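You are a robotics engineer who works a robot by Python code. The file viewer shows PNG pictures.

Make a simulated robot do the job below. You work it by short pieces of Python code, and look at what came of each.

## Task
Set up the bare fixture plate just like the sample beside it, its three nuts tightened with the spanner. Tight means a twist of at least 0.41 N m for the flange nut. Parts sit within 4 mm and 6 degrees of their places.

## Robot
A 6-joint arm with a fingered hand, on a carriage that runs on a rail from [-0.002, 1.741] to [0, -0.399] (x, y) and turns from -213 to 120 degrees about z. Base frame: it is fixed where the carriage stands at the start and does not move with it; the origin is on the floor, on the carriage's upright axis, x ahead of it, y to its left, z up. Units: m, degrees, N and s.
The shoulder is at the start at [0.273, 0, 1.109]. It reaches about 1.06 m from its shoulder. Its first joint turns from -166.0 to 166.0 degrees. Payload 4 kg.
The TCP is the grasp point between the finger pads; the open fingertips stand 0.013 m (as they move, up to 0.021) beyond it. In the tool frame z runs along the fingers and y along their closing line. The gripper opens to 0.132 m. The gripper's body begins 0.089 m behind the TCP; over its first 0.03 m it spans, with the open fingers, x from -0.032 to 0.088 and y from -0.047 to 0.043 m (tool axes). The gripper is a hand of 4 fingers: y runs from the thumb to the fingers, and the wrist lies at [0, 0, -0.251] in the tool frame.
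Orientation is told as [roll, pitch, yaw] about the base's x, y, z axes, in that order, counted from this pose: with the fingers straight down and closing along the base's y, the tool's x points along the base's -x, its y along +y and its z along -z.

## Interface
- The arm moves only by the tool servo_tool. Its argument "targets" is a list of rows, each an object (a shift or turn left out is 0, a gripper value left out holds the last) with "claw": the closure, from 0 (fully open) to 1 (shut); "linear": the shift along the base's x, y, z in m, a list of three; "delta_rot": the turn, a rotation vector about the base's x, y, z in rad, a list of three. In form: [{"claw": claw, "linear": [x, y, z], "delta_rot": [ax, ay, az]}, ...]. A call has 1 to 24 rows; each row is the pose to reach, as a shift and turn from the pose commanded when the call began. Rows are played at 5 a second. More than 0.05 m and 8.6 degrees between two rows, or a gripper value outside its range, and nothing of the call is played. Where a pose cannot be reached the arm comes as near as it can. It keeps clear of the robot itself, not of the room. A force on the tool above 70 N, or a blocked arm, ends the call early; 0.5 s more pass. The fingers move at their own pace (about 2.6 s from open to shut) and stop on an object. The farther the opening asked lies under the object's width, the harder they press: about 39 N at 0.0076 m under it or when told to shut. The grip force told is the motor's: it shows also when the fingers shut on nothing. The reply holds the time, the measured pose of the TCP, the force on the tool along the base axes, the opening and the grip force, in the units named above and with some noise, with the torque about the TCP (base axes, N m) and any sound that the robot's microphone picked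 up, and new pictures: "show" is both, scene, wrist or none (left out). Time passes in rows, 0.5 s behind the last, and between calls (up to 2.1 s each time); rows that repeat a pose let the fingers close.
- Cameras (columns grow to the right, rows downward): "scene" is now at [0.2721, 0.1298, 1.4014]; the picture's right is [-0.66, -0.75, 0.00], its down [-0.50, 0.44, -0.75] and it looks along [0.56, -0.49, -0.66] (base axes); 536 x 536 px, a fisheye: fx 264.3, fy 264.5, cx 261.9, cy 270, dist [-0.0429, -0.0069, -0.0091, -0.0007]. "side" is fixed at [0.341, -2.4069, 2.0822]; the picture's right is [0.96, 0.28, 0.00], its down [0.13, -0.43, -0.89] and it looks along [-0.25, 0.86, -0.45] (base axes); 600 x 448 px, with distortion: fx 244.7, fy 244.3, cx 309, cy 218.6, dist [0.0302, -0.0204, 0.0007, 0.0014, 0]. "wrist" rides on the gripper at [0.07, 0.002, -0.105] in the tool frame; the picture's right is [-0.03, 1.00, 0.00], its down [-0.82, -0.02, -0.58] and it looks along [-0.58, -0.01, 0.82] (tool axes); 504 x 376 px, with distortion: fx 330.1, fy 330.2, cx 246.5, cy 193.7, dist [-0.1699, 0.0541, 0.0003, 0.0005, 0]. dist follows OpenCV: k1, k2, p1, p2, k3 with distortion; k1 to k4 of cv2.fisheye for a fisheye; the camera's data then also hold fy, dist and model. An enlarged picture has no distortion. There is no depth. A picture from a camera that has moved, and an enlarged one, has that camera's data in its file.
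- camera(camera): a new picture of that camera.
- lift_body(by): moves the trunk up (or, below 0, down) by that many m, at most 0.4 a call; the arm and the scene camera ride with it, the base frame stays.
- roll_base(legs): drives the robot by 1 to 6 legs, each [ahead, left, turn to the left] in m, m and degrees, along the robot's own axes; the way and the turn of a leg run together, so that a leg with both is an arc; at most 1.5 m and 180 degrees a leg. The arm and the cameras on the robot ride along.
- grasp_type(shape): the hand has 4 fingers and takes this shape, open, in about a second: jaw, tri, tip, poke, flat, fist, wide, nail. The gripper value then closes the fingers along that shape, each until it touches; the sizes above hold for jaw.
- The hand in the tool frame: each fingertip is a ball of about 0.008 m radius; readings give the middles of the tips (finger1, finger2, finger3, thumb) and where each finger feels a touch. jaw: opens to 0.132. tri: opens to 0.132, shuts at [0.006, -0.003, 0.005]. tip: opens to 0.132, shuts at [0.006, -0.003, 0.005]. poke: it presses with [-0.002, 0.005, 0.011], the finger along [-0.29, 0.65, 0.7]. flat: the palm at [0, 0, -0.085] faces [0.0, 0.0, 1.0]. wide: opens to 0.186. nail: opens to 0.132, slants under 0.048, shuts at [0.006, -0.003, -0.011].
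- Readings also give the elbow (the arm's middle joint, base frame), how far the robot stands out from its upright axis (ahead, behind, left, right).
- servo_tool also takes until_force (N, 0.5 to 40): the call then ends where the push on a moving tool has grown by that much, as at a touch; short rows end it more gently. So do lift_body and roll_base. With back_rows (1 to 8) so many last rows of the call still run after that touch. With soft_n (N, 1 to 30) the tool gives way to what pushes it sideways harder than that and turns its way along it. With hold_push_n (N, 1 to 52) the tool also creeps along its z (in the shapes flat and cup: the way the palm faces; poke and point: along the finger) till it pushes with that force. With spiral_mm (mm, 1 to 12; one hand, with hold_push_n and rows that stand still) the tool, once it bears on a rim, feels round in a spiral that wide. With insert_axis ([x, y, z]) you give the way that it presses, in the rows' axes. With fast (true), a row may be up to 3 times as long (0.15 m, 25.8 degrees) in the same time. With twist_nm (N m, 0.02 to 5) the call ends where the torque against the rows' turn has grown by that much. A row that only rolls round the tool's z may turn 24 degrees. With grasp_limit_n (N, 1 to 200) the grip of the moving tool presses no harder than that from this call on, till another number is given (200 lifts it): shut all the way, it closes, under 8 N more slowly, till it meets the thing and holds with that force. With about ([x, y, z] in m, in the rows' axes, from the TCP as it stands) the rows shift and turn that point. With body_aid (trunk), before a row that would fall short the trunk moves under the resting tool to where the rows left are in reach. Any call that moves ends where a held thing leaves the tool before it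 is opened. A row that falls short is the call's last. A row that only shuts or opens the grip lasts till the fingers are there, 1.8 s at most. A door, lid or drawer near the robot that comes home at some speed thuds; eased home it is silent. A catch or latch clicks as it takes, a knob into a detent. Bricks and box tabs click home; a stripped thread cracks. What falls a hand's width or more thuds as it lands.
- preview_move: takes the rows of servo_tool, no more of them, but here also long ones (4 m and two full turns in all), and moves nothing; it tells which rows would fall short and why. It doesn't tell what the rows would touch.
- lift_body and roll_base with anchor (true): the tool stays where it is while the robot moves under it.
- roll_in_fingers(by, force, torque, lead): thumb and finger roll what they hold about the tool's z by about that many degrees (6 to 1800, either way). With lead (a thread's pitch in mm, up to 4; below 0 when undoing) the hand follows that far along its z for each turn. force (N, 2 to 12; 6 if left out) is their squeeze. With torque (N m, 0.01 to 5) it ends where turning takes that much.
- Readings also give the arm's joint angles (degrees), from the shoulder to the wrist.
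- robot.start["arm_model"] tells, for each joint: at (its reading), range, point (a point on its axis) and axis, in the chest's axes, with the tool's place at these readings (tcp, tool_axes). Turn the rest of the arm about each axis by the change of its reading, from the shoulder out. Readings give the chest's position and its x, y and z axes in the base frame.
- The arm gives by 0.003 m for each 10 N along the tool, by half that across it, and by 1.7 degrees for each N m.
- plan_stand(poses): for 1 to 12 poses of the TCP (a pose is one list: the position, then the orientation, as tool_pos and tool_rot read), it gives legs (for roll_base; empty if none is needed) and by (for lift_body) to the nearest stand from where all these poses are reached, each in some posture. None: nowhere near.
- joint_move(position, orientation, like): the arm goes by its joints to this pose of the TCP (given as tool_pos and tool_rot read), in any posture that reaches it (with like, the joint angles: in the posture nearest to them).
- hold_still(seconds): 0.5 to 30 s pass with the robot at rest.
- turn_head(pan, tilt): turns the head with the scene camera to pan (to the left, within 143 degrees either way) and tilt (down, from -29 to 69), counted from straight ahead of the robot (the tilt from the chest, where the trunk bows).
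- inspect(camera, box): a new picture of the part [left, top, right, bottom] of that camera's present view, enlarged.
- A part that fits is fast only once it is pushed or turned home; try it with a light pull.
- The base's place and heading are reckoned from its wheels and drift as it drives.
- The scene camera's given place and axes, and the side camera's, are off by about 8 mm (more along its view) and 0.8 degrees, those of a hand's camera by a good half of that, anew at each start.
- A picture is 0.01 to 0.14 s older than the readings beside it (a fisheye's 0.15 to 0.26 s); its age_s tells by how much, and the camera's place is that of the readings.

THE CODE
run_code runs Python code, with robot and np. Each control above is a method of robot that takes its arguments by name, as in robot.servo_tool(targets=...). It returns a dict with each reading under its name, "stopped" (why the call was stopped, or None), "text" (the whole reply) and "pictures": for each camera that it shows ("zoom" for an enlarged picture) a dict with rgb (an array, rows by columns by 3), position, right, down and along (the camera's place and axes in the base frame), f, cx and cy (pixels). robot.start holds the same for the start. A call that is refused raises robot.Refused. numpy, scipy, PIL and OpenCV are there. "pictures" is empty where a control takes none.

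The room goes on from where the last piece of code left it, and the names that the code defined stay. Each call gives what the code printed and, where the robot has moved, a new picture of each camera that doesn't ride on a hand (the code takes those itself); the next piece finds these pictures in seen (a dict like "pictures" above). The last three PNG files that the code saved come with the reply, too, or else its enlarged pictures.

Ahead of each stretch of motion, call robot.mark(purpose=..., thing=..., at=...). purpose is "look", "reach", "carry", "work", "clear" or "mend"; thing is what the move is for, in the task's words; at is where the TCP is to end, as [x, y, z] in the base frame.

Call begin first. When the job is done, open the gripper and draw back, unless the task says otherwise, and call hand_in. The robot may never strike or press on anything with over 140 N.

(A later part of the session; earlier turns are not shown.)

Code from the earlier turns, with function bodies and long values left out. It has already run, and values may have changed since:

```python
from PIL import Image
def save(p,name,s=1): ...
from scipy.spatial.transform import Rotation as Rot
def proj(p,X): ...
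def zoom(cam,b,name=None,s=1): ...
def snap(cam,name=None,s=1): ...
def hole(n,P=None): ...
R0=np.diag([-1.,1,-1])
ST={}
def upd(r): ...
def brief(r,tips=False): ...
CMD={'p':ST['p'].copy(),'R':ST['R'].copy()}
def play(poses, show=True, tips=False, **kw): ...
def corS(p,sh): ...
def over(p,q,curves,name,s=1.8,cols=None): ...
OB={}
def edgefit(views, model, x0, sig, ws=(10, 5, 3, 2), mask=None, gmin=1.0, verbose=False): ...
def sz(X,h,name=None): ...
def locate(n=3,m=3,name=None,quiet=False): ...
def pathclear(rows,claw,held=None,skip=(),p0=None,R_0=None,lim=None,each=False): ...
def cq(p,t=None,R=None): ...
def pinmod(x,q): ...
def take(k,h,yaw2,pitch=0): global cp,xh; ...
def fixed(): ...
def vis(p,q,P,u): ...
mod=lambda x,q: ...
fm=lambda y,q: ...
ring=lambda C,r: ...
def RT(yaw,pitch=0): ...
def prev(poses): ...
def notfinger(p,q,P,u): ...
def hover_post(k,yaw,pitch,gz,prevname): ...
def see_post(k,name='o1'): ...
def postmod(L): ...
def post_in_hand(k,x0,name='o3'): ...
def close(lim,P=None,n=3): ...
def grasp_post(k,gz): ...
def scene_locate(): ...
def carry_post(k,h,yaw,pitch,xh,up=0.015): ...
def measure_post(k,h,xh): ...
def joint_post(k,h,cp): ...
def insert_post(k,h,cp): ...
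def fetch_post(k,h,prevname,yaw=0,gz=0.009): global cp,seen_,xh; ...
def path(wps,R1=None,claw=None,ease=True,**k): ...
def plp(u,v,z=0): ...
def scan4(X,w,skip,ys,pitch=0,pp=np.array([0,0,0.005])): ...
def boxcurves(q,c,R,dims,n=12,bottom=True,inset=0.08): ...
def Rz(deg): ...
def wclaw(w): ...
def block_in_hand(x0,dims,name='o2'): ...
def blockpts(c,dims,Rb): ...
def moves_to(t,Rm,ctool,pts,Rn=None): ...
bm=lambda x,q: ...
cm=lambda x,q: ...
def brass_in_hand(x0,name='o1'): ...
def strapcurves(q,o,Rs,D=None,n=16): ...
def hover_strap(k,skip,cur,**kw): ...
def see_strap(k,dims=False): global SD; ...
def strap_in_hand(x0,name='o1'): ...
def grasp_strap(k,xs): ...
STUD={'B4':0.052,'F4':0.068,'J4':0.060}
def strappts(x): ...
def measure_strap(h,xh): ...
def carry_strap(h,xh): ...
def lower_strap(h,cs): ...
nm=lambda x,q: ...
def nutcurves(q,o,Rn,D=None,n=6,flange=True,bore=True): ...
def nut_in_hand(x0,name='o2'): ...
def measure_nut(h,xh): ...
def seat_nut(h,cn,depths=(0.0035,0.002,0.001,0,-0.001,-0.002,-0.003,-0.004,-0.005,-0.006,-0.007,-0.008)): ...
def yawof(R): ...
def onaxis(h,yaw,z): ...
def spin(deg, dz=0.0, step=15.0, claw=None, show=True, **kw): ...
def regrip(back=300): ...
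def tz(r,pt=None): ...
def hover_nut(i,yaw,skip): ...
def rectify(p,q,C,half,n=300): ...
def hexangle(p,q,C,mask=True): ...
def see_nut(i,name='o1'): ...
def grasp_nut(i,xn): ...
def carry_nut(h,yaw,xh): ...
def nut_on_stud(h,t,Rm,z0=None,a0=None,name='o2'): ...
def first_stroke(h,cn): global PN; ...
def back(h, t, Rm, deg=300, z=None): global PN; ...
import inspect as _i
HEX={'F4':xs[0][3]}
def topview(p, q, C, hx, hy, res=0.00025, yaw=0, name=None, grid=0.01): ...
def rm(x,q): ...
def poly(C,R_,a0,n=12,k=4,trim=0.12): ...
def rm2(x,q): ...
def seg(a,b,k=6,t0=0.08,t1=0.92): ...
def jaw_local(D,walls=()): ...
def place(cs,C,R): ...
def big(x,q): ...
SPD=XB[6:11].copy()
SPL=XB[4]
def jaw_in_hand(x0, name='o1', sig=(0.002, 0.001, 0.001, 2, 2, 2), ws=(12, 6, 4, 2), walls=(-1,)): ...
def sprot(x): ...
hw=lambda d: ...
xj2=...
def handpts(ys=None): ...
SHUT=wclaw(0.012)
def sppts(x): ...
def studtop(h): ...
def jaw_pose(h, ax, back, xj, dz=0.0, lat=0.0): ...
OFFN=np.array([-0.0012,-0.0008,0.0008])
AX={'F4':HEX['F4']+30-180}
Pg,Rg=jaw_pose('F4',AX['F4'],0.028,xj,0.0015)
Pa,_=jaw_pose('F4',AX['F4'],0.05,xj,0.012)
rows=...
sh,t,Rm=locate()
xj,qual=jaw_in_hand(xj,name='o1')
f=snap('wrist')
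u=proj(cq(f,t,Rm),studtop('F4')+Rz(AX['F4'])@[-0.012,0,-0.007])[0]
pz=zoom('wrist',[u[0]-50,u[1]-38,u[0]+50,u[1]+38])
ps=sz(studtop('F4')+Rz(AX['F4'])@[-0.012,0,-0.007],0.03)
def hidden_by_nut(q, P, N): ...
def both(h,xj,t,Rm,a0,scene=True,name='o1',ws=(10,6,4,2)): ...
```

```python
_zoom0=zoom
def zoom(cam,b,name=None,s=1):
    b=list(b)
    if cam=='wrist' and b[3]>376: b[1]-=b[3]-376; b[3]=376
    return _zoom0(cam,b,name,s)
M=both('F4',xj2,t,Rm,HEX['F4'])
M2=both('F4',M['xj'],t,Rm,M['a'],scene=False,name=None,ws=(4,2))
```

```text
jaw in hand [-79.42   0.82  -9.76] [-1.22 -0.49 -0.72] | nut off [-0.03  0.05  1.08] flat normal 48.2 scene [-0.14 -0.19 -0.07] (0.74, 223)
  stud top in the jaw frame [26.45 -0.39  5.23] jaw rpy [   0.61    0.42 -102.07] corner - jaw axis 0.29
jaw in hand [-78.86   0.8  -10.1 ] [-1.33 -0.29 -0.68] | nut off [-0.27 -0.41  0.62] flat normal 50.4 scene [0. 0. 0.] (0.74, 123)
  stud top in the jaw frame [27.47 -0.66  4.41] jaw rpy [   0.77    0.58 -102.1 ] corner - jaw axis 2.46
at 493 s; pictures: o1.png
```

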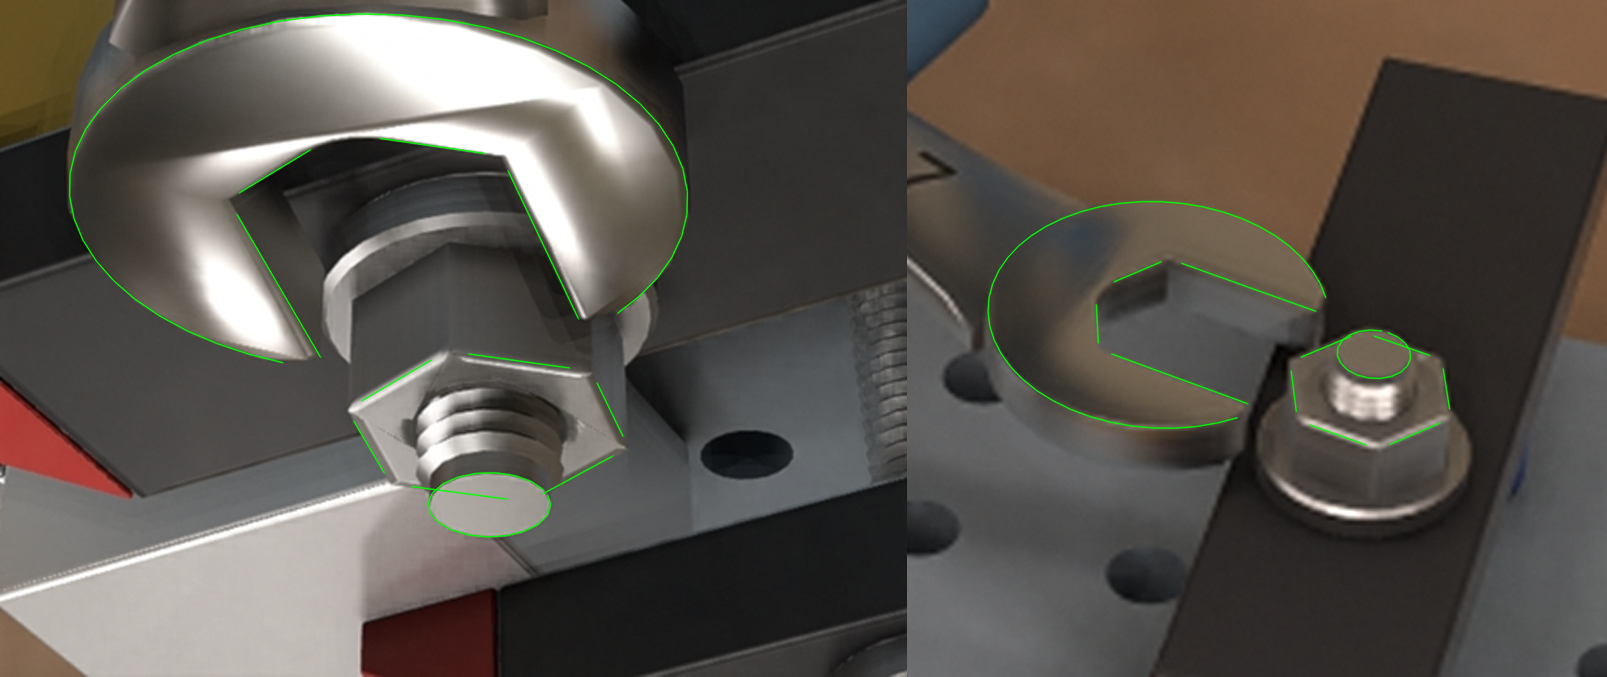

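```python
def slide(M,to=0.0036,zt=0.0059,steps=None,**kw):
    rel=M['rel']; Rj=Rz(M['e'][2]); P0=CMD['p'].copy(); R_=CMD['R'].copy(); x0=rel[0]
    xs_=[x0-0.001,x0-0.0025]+list(np.arange(x0-0.004,0.0195,-0.0012))+list(np.arange(0.0185,to+0.0015,-0.0028))+[to+0.0006,to] if steps is None else steps
    rows=[(P0+Rj@[x0-x,rel[1]*min(1,(i+1)/2),(rel[2]-zt)*min(1,(i+1)/2)],R_,None) for i,x in enumerate(xs_)]
    r=play(rows,until_force=2.5,tips=True,**kw)
    if r['stopped']: CMD['R']=R_
    return r
robot.mark(purpose='work',thing='flange nut',at=list(jaw_pose('F4',AX['F4'],0.0036,xj)[0]))
r=slide(M)
robot.hold_still(seconds=0.5)
sh,t,Rm=locate(); M=both('F4',M['xj'],t,Rm,M['a'])
```

```text
t 495.3 pos [0.7723, 0.0915, 0.9383] rot [-0.8, 1.1, -117.7] F [0.8, 0.8, -0.8] T [-0.02, 0.04, -0.02] w 0.0139 gf 5.2 stop None
   tips [[0.0182, 0.0134, -0.0106], [-0.0184, 0.0138, -0.0114], [-0.0179, -0.0146, -0.0102], [0.0184, -0.0145, -0.0108]] joints [-37.1, 31.7, 0.0, 92.6, 1.5, 55.0, 64.0] 
   touch: [[0.0206, 0.0078, -0.0053], [-0.0186, 0.0075, -0.0067], [-0.0201, -0.0102, -0.006], [0.0153, -0.0093, -0.0064]] 
   joints allow a turn about the tool's z of: [100.0, -230.0]
holes 9 res 0.43 tool [0.7719 0.0907 0.9384] rot [  -0.76    0.98 -117.82] cmd-tool [-0.2  1.7  0.4]
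jaw in hand [-80.28   0.34  -9.49] [-2.18 -0.7  -0.57] | nut off [-0.64 -0.41  0.73] flat normal 47.7 scene [0.19 0.27 0.39] (0.71, 207)
  stud top in the jaw frame [ 3.41 -0.17  6.26] jaw rpy [   1.45   -0.1  -102.27] corner - jaw axis -0.08
at 496 s; pictures: scene, side, o1.png
```

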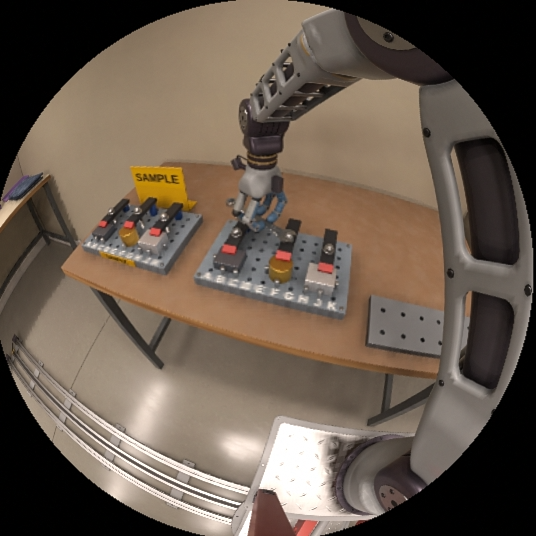

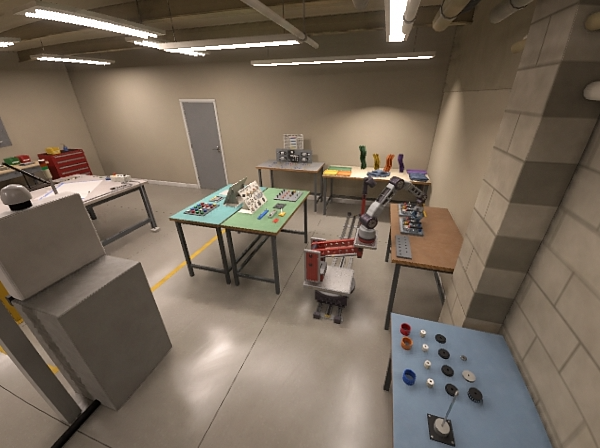

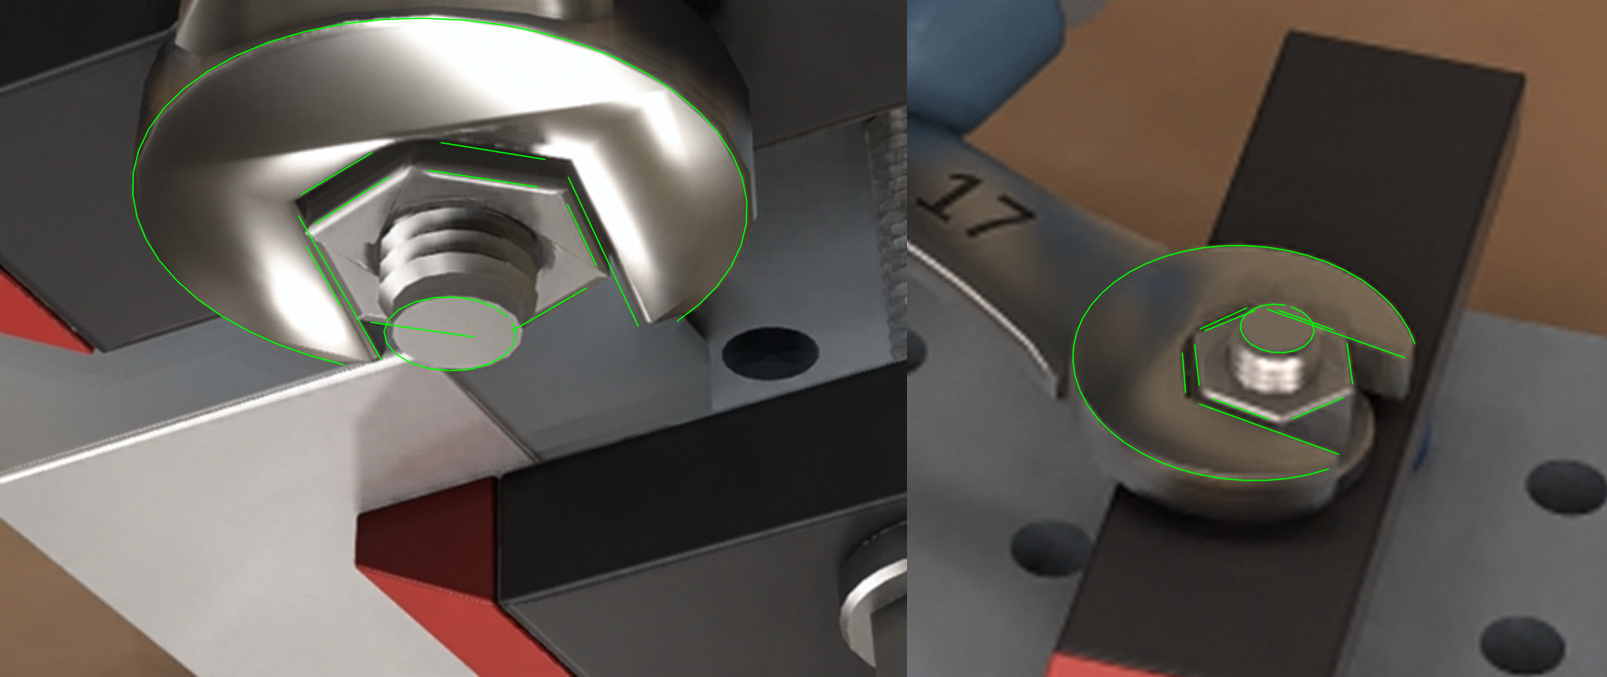

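```python
def meanF(r):
    for l in r['text'].split('\n'):
        if l.startswith('mean force'): return np.array(eval(l.split(':')[1]))
    return np.array(r['ft_force'])
def nut_torque(r,h):
    arm=np.array(r['tool_pos'])-[0.0006,0.0006,0]-hole(h); F=meanF(r); a=arm[:2]/np.linalg.norm(arm[:2])
    T=r['wrist_torque'][2]+np.cross(arm,F)[2]
    print(f'  torque on the nut {T:.3f} (moment {r["wrist_torque"][2]}, tangential {np.cross(np.r_[a,0],F)[2]:.2f} N, radial {a@F[:2]:.2f} N, up {F[2]:.2f} N)'); return T
def swing(h,t,deg,step=2.5,still=3,N=None,**kw):
    ab=np.r_[(hole(h) if N is None else N)[:2]-t[:2],0.0]; n=int(np.ceil(abs(deg)/step))+1; w=np.ones(n); w[0]=w[-1]=0.5; f=np.r_[np.cumsum(w)/w.sum(),np.ones(still)]
    rows=[{'linear':[0,0,0],'delta_rot':[0,0,float(np.radians(deg*k))]} for k in f]
    y0=yawof(ST['R']); r=upd(robot.servo_tool(targets=rows,about=[float(v) for v in ab],**kw)); d=deg
    if r['stopped']: d=(yawof(ST['R'])-y0+180)%360-180
    A=Rz(d); CMD['p']=CMD['p']+ab-A@ab; CMD['R']=A@CMD['R']; brief(r,True); T=nut_torque(r,h); return t+ab-A@ab,d,T
LOG=[]
t2,d,T=swing('F4',t,-20,until_force=6)
robot.hold_still(seconds=0.5)
sh,t,Rm=locate(); M=both('F4',M['xj'],t,Rm,M['a']+d+4); LOG.append(('F4',M['a'],T))
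```

```text
t 498.4 pos [0.7946, 0.0765, 0.9385] rot [-0.8, 1.2, -137.7] F [-2.6, 2.0, -1.3] T [0.01, -0.07, 0.02] w 0.014 gf 5.6 stop None
   tips [[0.0181, 0.0131, -0.0123], [-0.0184, 0.0138, -0.0114], [-0.0179, -0.0146, -0.0102], [0.0185, -0.0161, -0.0113]] joints [-34.7, 32.6, 0.0, 91.2, 1.1, 55.2, 81.8] 
   mean force: [-2.46, 2.34, -1.61] 
   touch: [[0.0141, 0.0065, -0.0051], [-0.0186, 0.0076, -0.0061], [-0.0156, -0.0098, -0.005], [0.017, -0.0113, -0.006]] 
   joints allow a turn about the tool's z of: [90.0, -250.0]
  torque on the nut 0.306 (moment 0.02, tangential 3.39 N, radial -0.09 N, up -1.61 N)
holes 4 res 0.39 tool [0.7937 0.0747 0.9379] rot [  -0.78    0.96 -137.64] cmd-tool [1.1 0.5 0.9]
jaw in hand [-79.54   1.99 -10.  ] [-0.76 -1.43 -2.11] | nut off [-0.26 -0.23  0.53] flat normal 32.6 scene [0.12 0.   0.29] (0.82, 212)
  stud top in the jaw frame [ 3.76 -0.16  6.06] jaw rpy [  -0.13   -0.43 -120.52] corner - jaw axis 3.07
at 499 s; pictures: scene, side, o1.png
```

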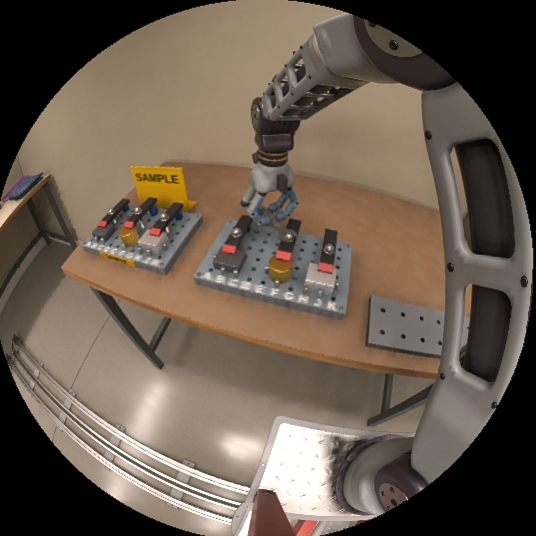

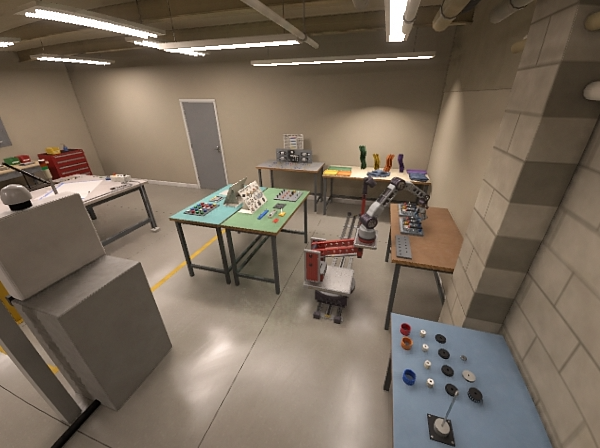

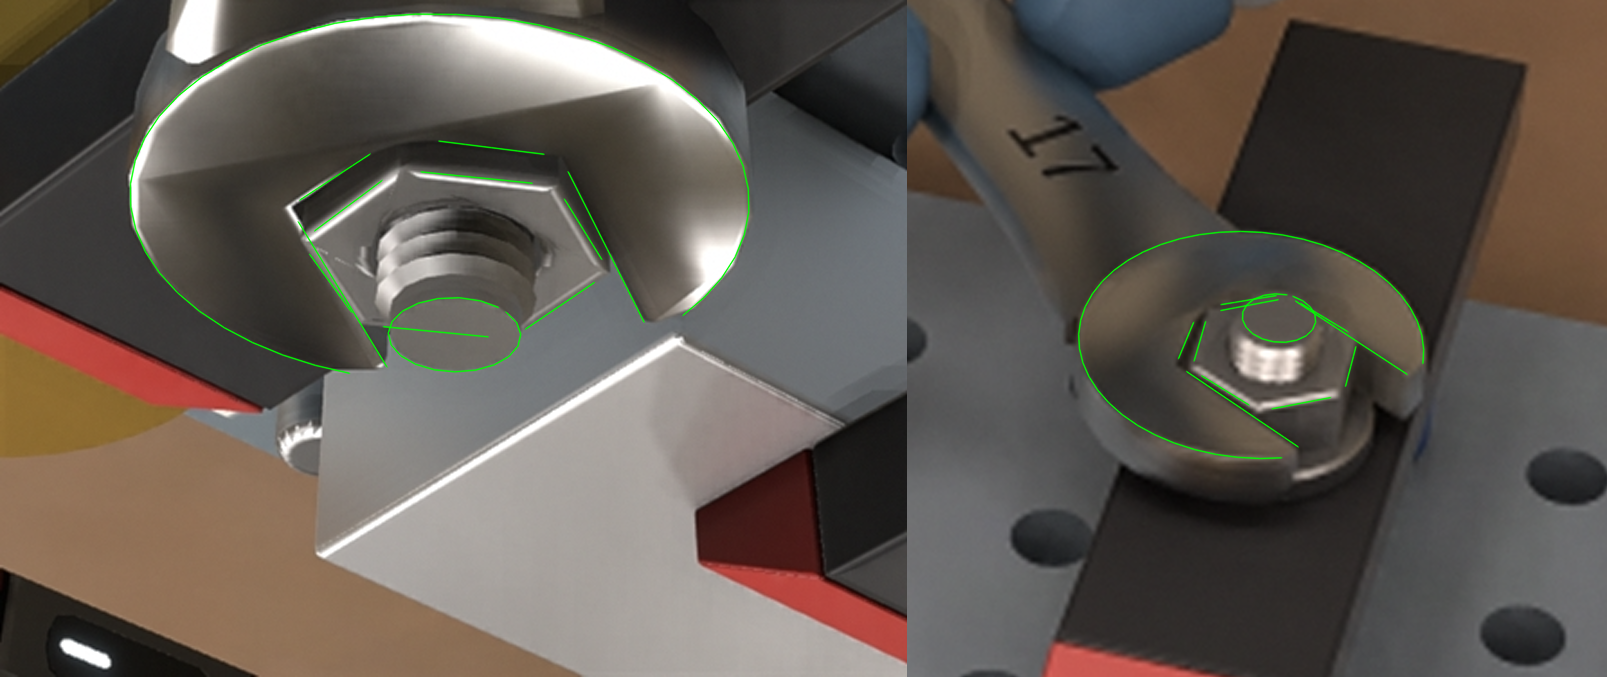

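```python
t2,d,T=swing('F4',t,-18,until_force=5)
r=upd(robot.hold_still(seconds=0.5)); T2=nut_torque(r,'F4')
sh,t,Rm=locate(); M=both('F4',M['xj'],t,Rm,M['a']+d+1.5); LOG.append(('F4',M['a'],T,T2))
```

```text
t 501.5 pos [0.8088, 0.0553, 0.9398] rot [-0.6, 1.3, -155.9] F [-3.0, 5.2, -1.7] T [-0.01, -0.11, 0.12] w 0.014 gf 4.7 stop None
   tips [[0.0172, 0.0134, -0.0104], [-0.0184, 0.0138, -0.0114], [-0.0179, -0.0146, -0.0102], [0.0193, -0.0153, -0.0105]] joints [-32.4, 32.5, 0.0, 91.3, 0.6, 54.8, 97.8] 
   mean force: [-3.24, 5.16, -1.37] 
   touch: [[0.0178, 0.0074, -0.0055], [-0.0191, 0.0081, -0.0064], [-0.0144, -0.0101, -0.0053], [0.0214, -0.0117, -0.0051]] 
   joints allow a turn about the tool's z of: [70.0, -270.0]
  torque on the nut 0.624 (moment 0.12, tangential 6.07 N, radial -0.50 N, up -1.37 N)
  torque on the nut 0.591 (moment 0.08, tangential 6.15 N, radial -0.10 N, up -1.97 N)
holes 2 res 0.25 tool [0.8084 0.0542 0.9377] rot [  -0.56    1.03 -155.66] cmd-tool [ 1.5 -0.2  1.1]
jaw in hand [-79.52   2.67 -10.14] [-0.74 -1.81 -2.59] | nut off [-0.35  0.04  0.57] flat normal 14.2 scene [ 0.05 -0.16  0.37] (0.78, 209)
  stud top in the jaw frame [ 3.65 -0.19  6.19] jaw rpy [  -0.02   -0.8  -138.06] corner - jaw axis 2.28
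at 502 s; pictures: scene, side, o1.png
```

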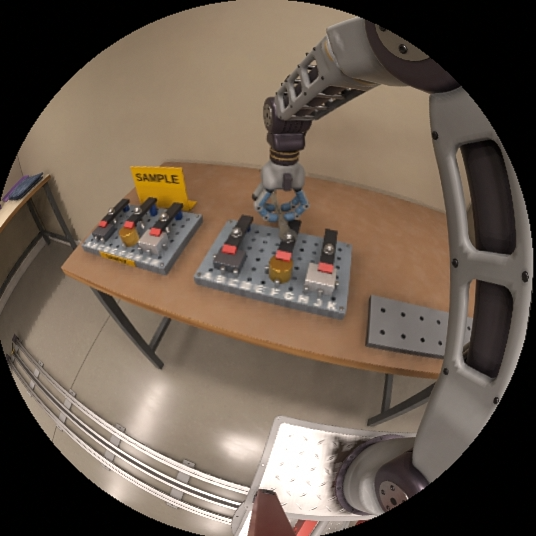

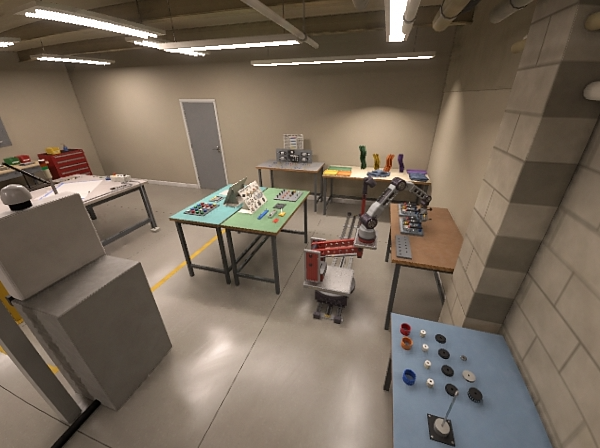

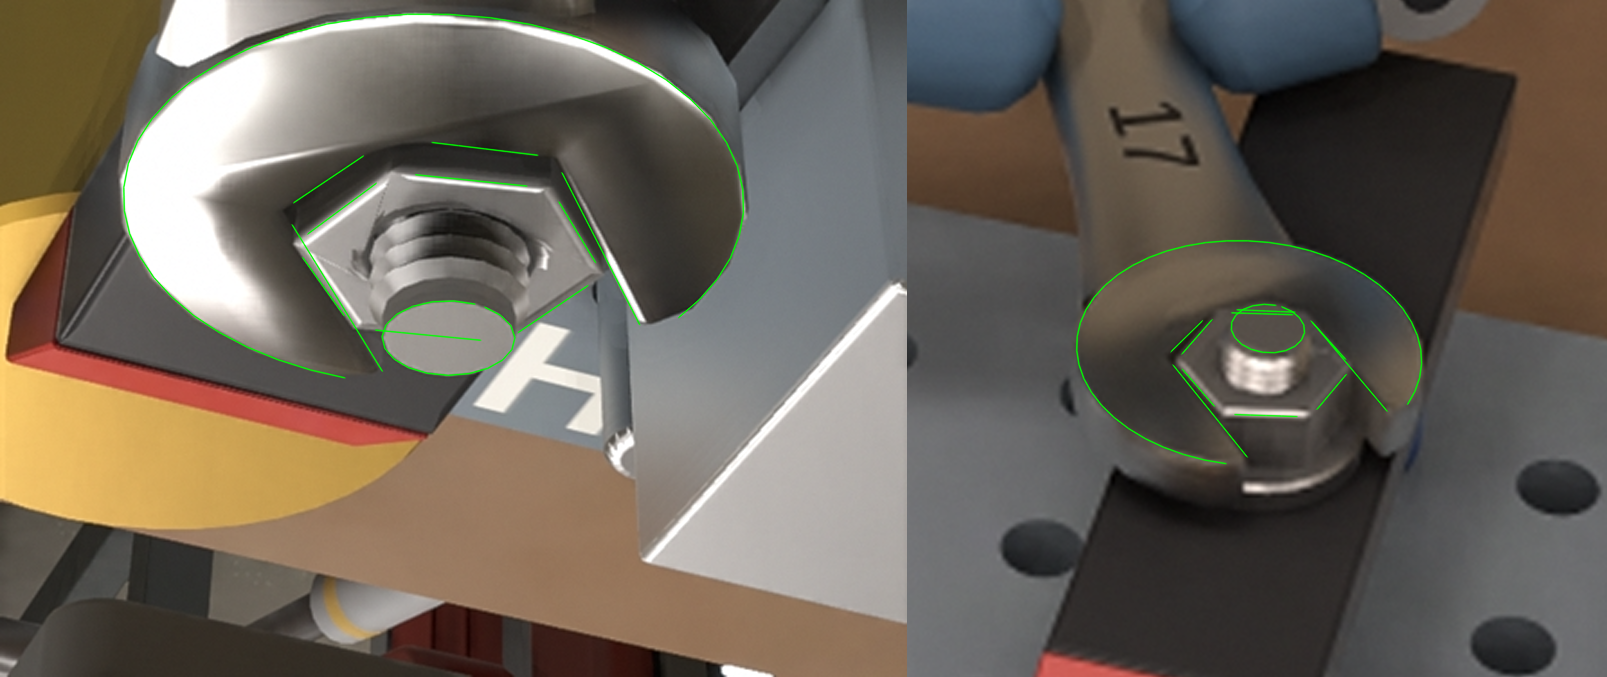

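```python
TORQ={'F4':0.60}; HEX['F4']=M['a']
robot.mark(purpose='clear',thing='flange nut',at=list(t+Rz(HEX['F4']+30-180)@[-0.024,0,0]))
t2,d,T=swing('F4',t,4.5,step=2.0,still=2)
robot.hold_still(seconds=0.5)
sh,t,Rm=locate(); M=both('F4',xj,t,Rm,M['a'])
shs=scene_locate(); ims=[]
for h in('J4','B4'):
    N=studtop(h)+[0,0,0.0007]; ps=sz(N-[0,0,0.005],0.02); qs=corS(ps,shs); best=None
    m=lambda x,q: poly(N+[x[0],x[1],-0.0052],0.0085/np.cos(np.pi/6),x[2]+30,6,5,0.15)+[ring(N+[x[0],x[1],0],0.00405)[::2]]
    for a in range(0,60,10):
        x,qual=edgefit([(ps,qs)],m,[0,0,a],[.0006,.0006,8],ws=(4,3,2))
        if best is None or qual[0]*qual[1]>best[1][0]*best[1][1]: best=(x,qual)
    x,qual=best; print(h,x,qual,hexangle(ps,qs,N+[x[0],x[1],-0.0052],False)); ims.append(over(ps,qs,m(x,qs),None,5)[1040:1640,1040:1640])
Image.fromarray(np.hstack(ims)).save('o2.png')
```

```text
t 503.4 pos [0.8078, 0.0585, 0.9377] rot [-0.5, 1.1, -151.4] F [-1.5, -0.6, -2.2] T [-0.05, -0.05, 0.02] w 0.0135 gf 5.2 stop None
   tips [[0.0187, 0.0143, -0.0113], [-0.0184, 0.0138, -0.0114], [-0.0179, -0.0146, -0.0102], [0.0188, -0.0147, -0.0122]] joints [-33.0, 32.7, 0.0, 90.9, 0.4, 55.3, 94.1] 
   mean force: [-0.96, 0.17, -2.03] 
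   touch: [[0.0179, 0.0078, -0.0064], [-0.0181, 0.0075, -0.006], [-0.017, -0.01, -0.005], [0.0238, -0.0091, -0.0048]] 
   joints allow a turn about the tool's z of: [70.0, -260.0]
  torque on the nut 0.072 (moment 0.02, tangential 0.62 N, radial -0.75 N, up -2.03 N)
holes 0 res None tool [0.8072 0.0607 0.9383] rot [  -0.42    1.05 -151.43] cmd-tool [-0.5 -1.   0.6]
jaw in hand [-80.48   1.02  -9.2 ] [ 1.08 -1.87 -0.68] | nut off [-0.24  2.24 -0.05] flat normal 14.7 scene [ 0.66 -2.32  0.49] (0.79, 213)
  stud top in the jaw frame [ 3.69 -0.08  6.01] jaw rpy [  -1.66   -0.39 -135.73] corner - jaw axis 0.4
J4 [ 0.0004 -0.     -7.7653] (0.77, 43) (51.25, 2.0)
B4 [0.0003 0.0001 3.3536] (0.9, 42) (6.000000000000001, 2.5)
at 504 s; pictures: scene, side, o1.png, o2.png
```

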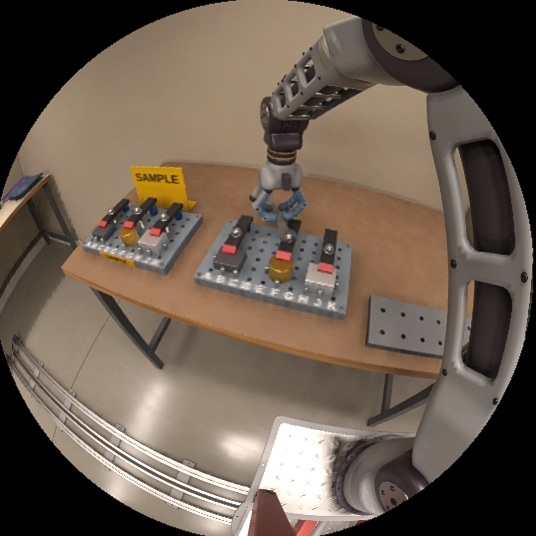

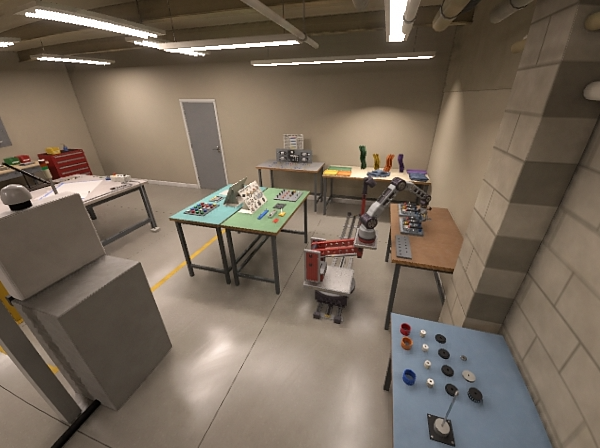

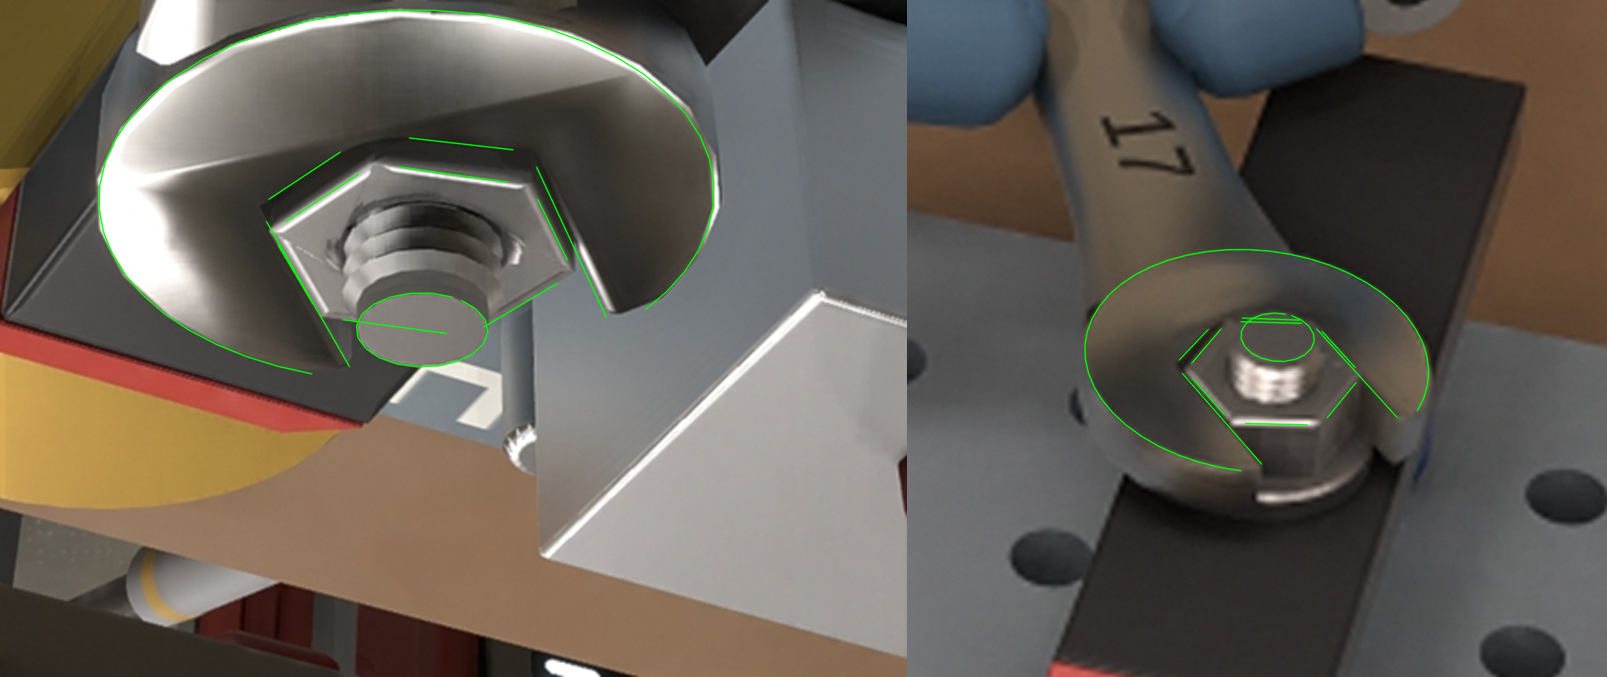

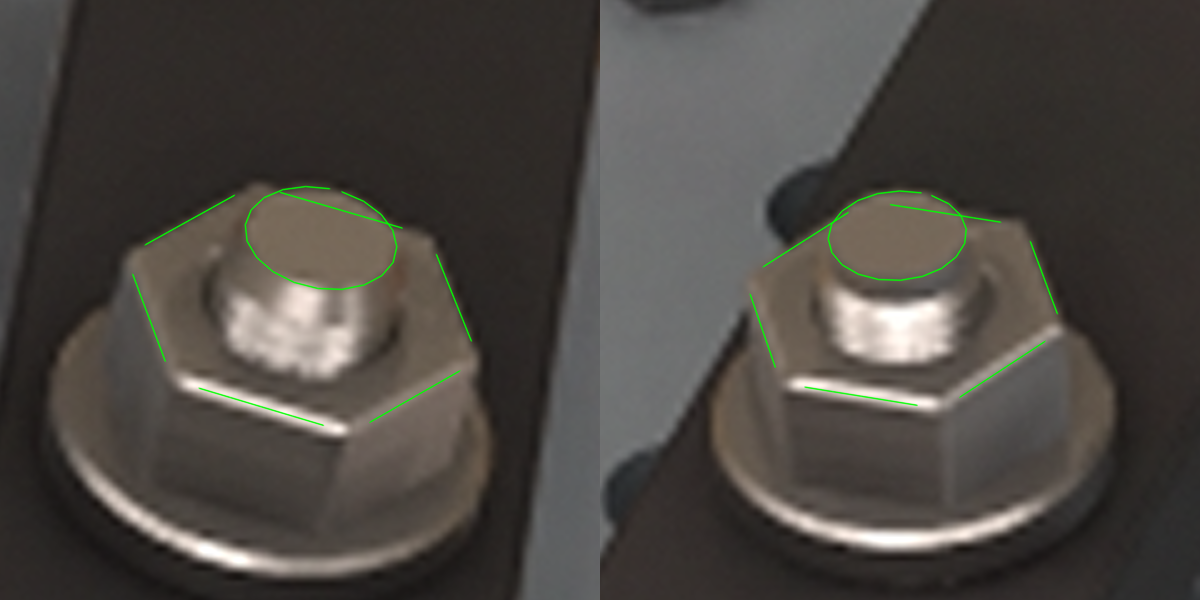

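```python
HEX['J4']=-7.8; HEX['B4']=3.0
def slide_off(ax,dist=0.024):
    P0=CMD['p'].copy(); R_=CMD['R'].copy(); a=Rz(ax)@[-1.,0,0]
    r=play([(P0+a*d,R_,None) for d in(0.001,0.003,0.006,0.010,0.0145,0.019,0.0225,dist)],until_force=3,tips=True)
    if r['stopped']: CMD['R']=R_
    return r
r=slide_off(-135.6)
xj,qual=jaw_in_hand(np.r_[-0.0797,0.0009,-0.0097,0,-1.2,-0.5],walls=())
```

```text
t 506.0 pos [0.8242, 0.076, 0.939] rot [-0.5, 1.0, -151.3] F [0.6, 1.2, -0.4] T [0.0, 0.0, -0.05] w 0.013 gf 14.6 stop None
   tips [[0.0176, 0.0137, -0.0092], [-0.0178, 0.0134, -0.0109], [-0.0183, -0.0142, -0.0121], [0.0187, -0.0148, -0.0117]] joints [-33.4, 35.6, 0.0, 85.7, 0.5, 57.7, 94.5] 
   touch: [[0.019, 0.0093, -0.0027], [-0.0169, 0.0093, -0.0045], [-0.016, -0.009, -0.0059], [0.0174, -0.0095, -0.0044]] 
   joints allow a turn about the tool's z of: [70.0, -260.0]
jaw in hand [-77.55   1.68 -11.8 ] [ 0.22 -2.39 -0.87] (0.5, 80)
at 506 s; pictures: scene, side, o1.png
```

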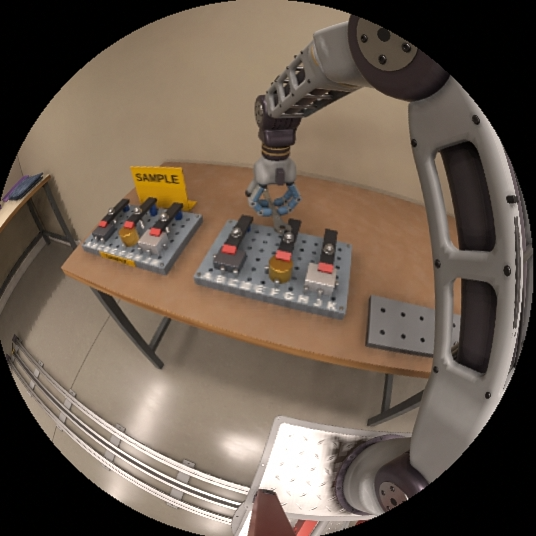

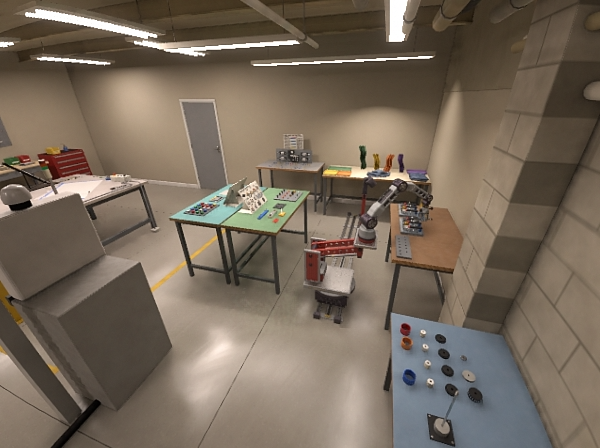

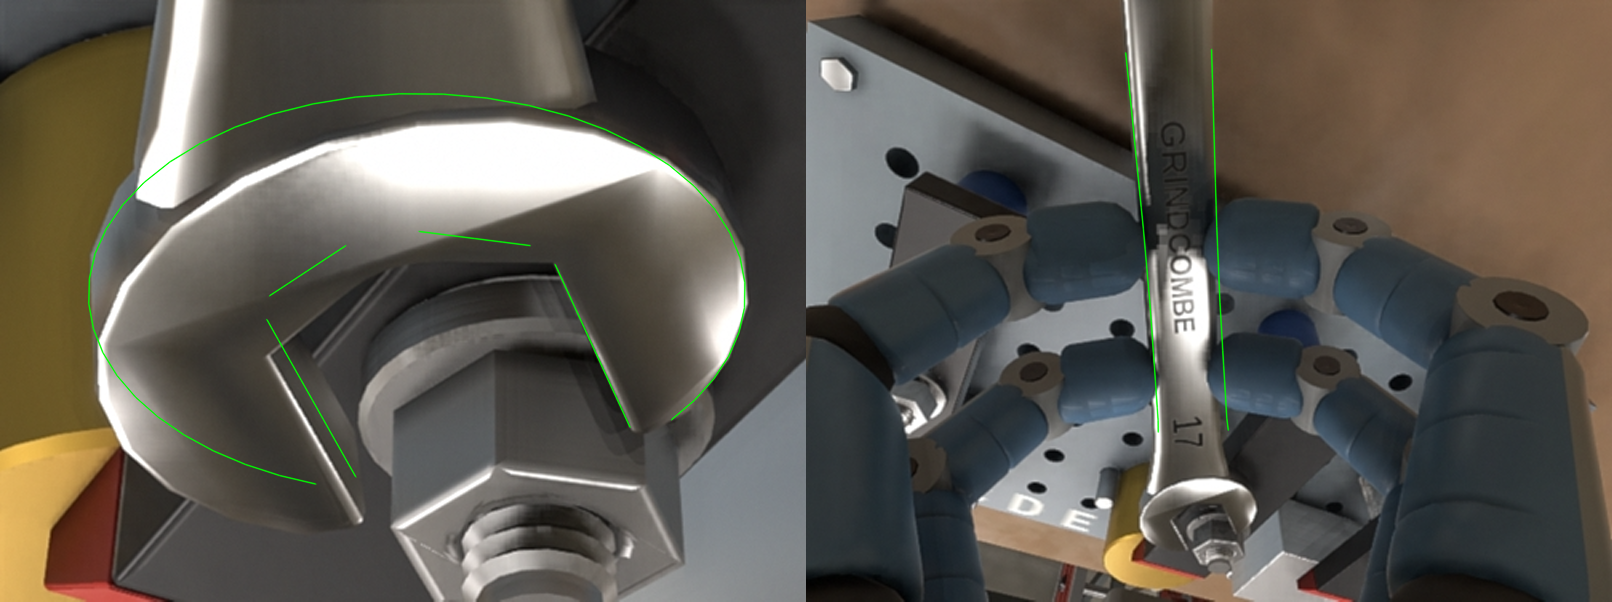

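```python
best=None
for roll in(5,10,15):
    for z in(-0.012,-0.015):
        x,qual=jaw_in_hand(np.r_[-0.079,0.001,z,roll,-4,-0.5],name=None,sig=(.002,.002,.002,6,3,2),ws=(20,12,6,4,2),walls=())
        if best is None or qual[0]*qual[1]>best[1][0]*best[1][1]: best=(x,qual)
xj,qual=jaw_in_hand(best[0],sig=(.002,.002,.002,6,3,2),ws=(4,2),walls=())
r=brief(upd(robot.hold_still(seconds=0.5)),True)
shs=scene_locate(); ps=sz(ST['p']+[0,0,0.005],0.1); save(ps,'o2.png',1.8)
pz=zoom('wrist',[190,100,280,210]); save(pz,'o3.png',2)
```

```text
jaw in hand [-79.43   2.22 -12.76] [ 8.26 -3.61 -0.69] (0.74, 93)
jaw in hand [-79.49   2.2  -12.74] [ 8.29 -3.64 -0.71] (0.73, 92)
jaw in hand [-79.46   2.22 -12.74] [ 8.27 -3.62 -0.71] (0.72, 93)
jaw in hand [-79.43   2.2  -12.77] [ 8.28 -3.6  -0.69] (0.73, 92)
jaw in hand [-79.4    2.22 -12.78] [ 8.27 -3.58 -0.68] (0.74, 93)
jaw in hand [-79.44   2.2  -12.77] [ 8.3  -3.61 -0.68] (0.73, 93)
jaw in hand [-79.48   2.21 -12.76] [ 8.32 -3.7  -0.67] (0.76, 91)
t 506.5 pos [0.8243, 0.076, 0.9394] rot [-0.5, 1.0, -151.3] F [-0.2, 0.1, -1.0] T [-0.01, -0.01, -0.03] w 0.0127 gf 18.3 stop None
   tips [[0.0176, 0.0137, -0.0092], [-0.0178, 0.0134, -0.0109], [-0.0183, -0.0142, -0.0121], [0.0187, -0.0148, -0.0117]] joints [-33.4, 35.6, 0.0, 85.6, 0.5, 57.7, 94.5] 
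   mean force: [-0.03, -0.1, -1.69] 
   touch: [[0.0184, 0.0089, -0.0025], [-0.017, 0.009, -0.0037], [-0.0163, -0.0089, -0.0058], [0.0169, -0.0089, -0.0043]]
at 507 s; pictures: scene, side, o1.png, o2.png, o3.png
```

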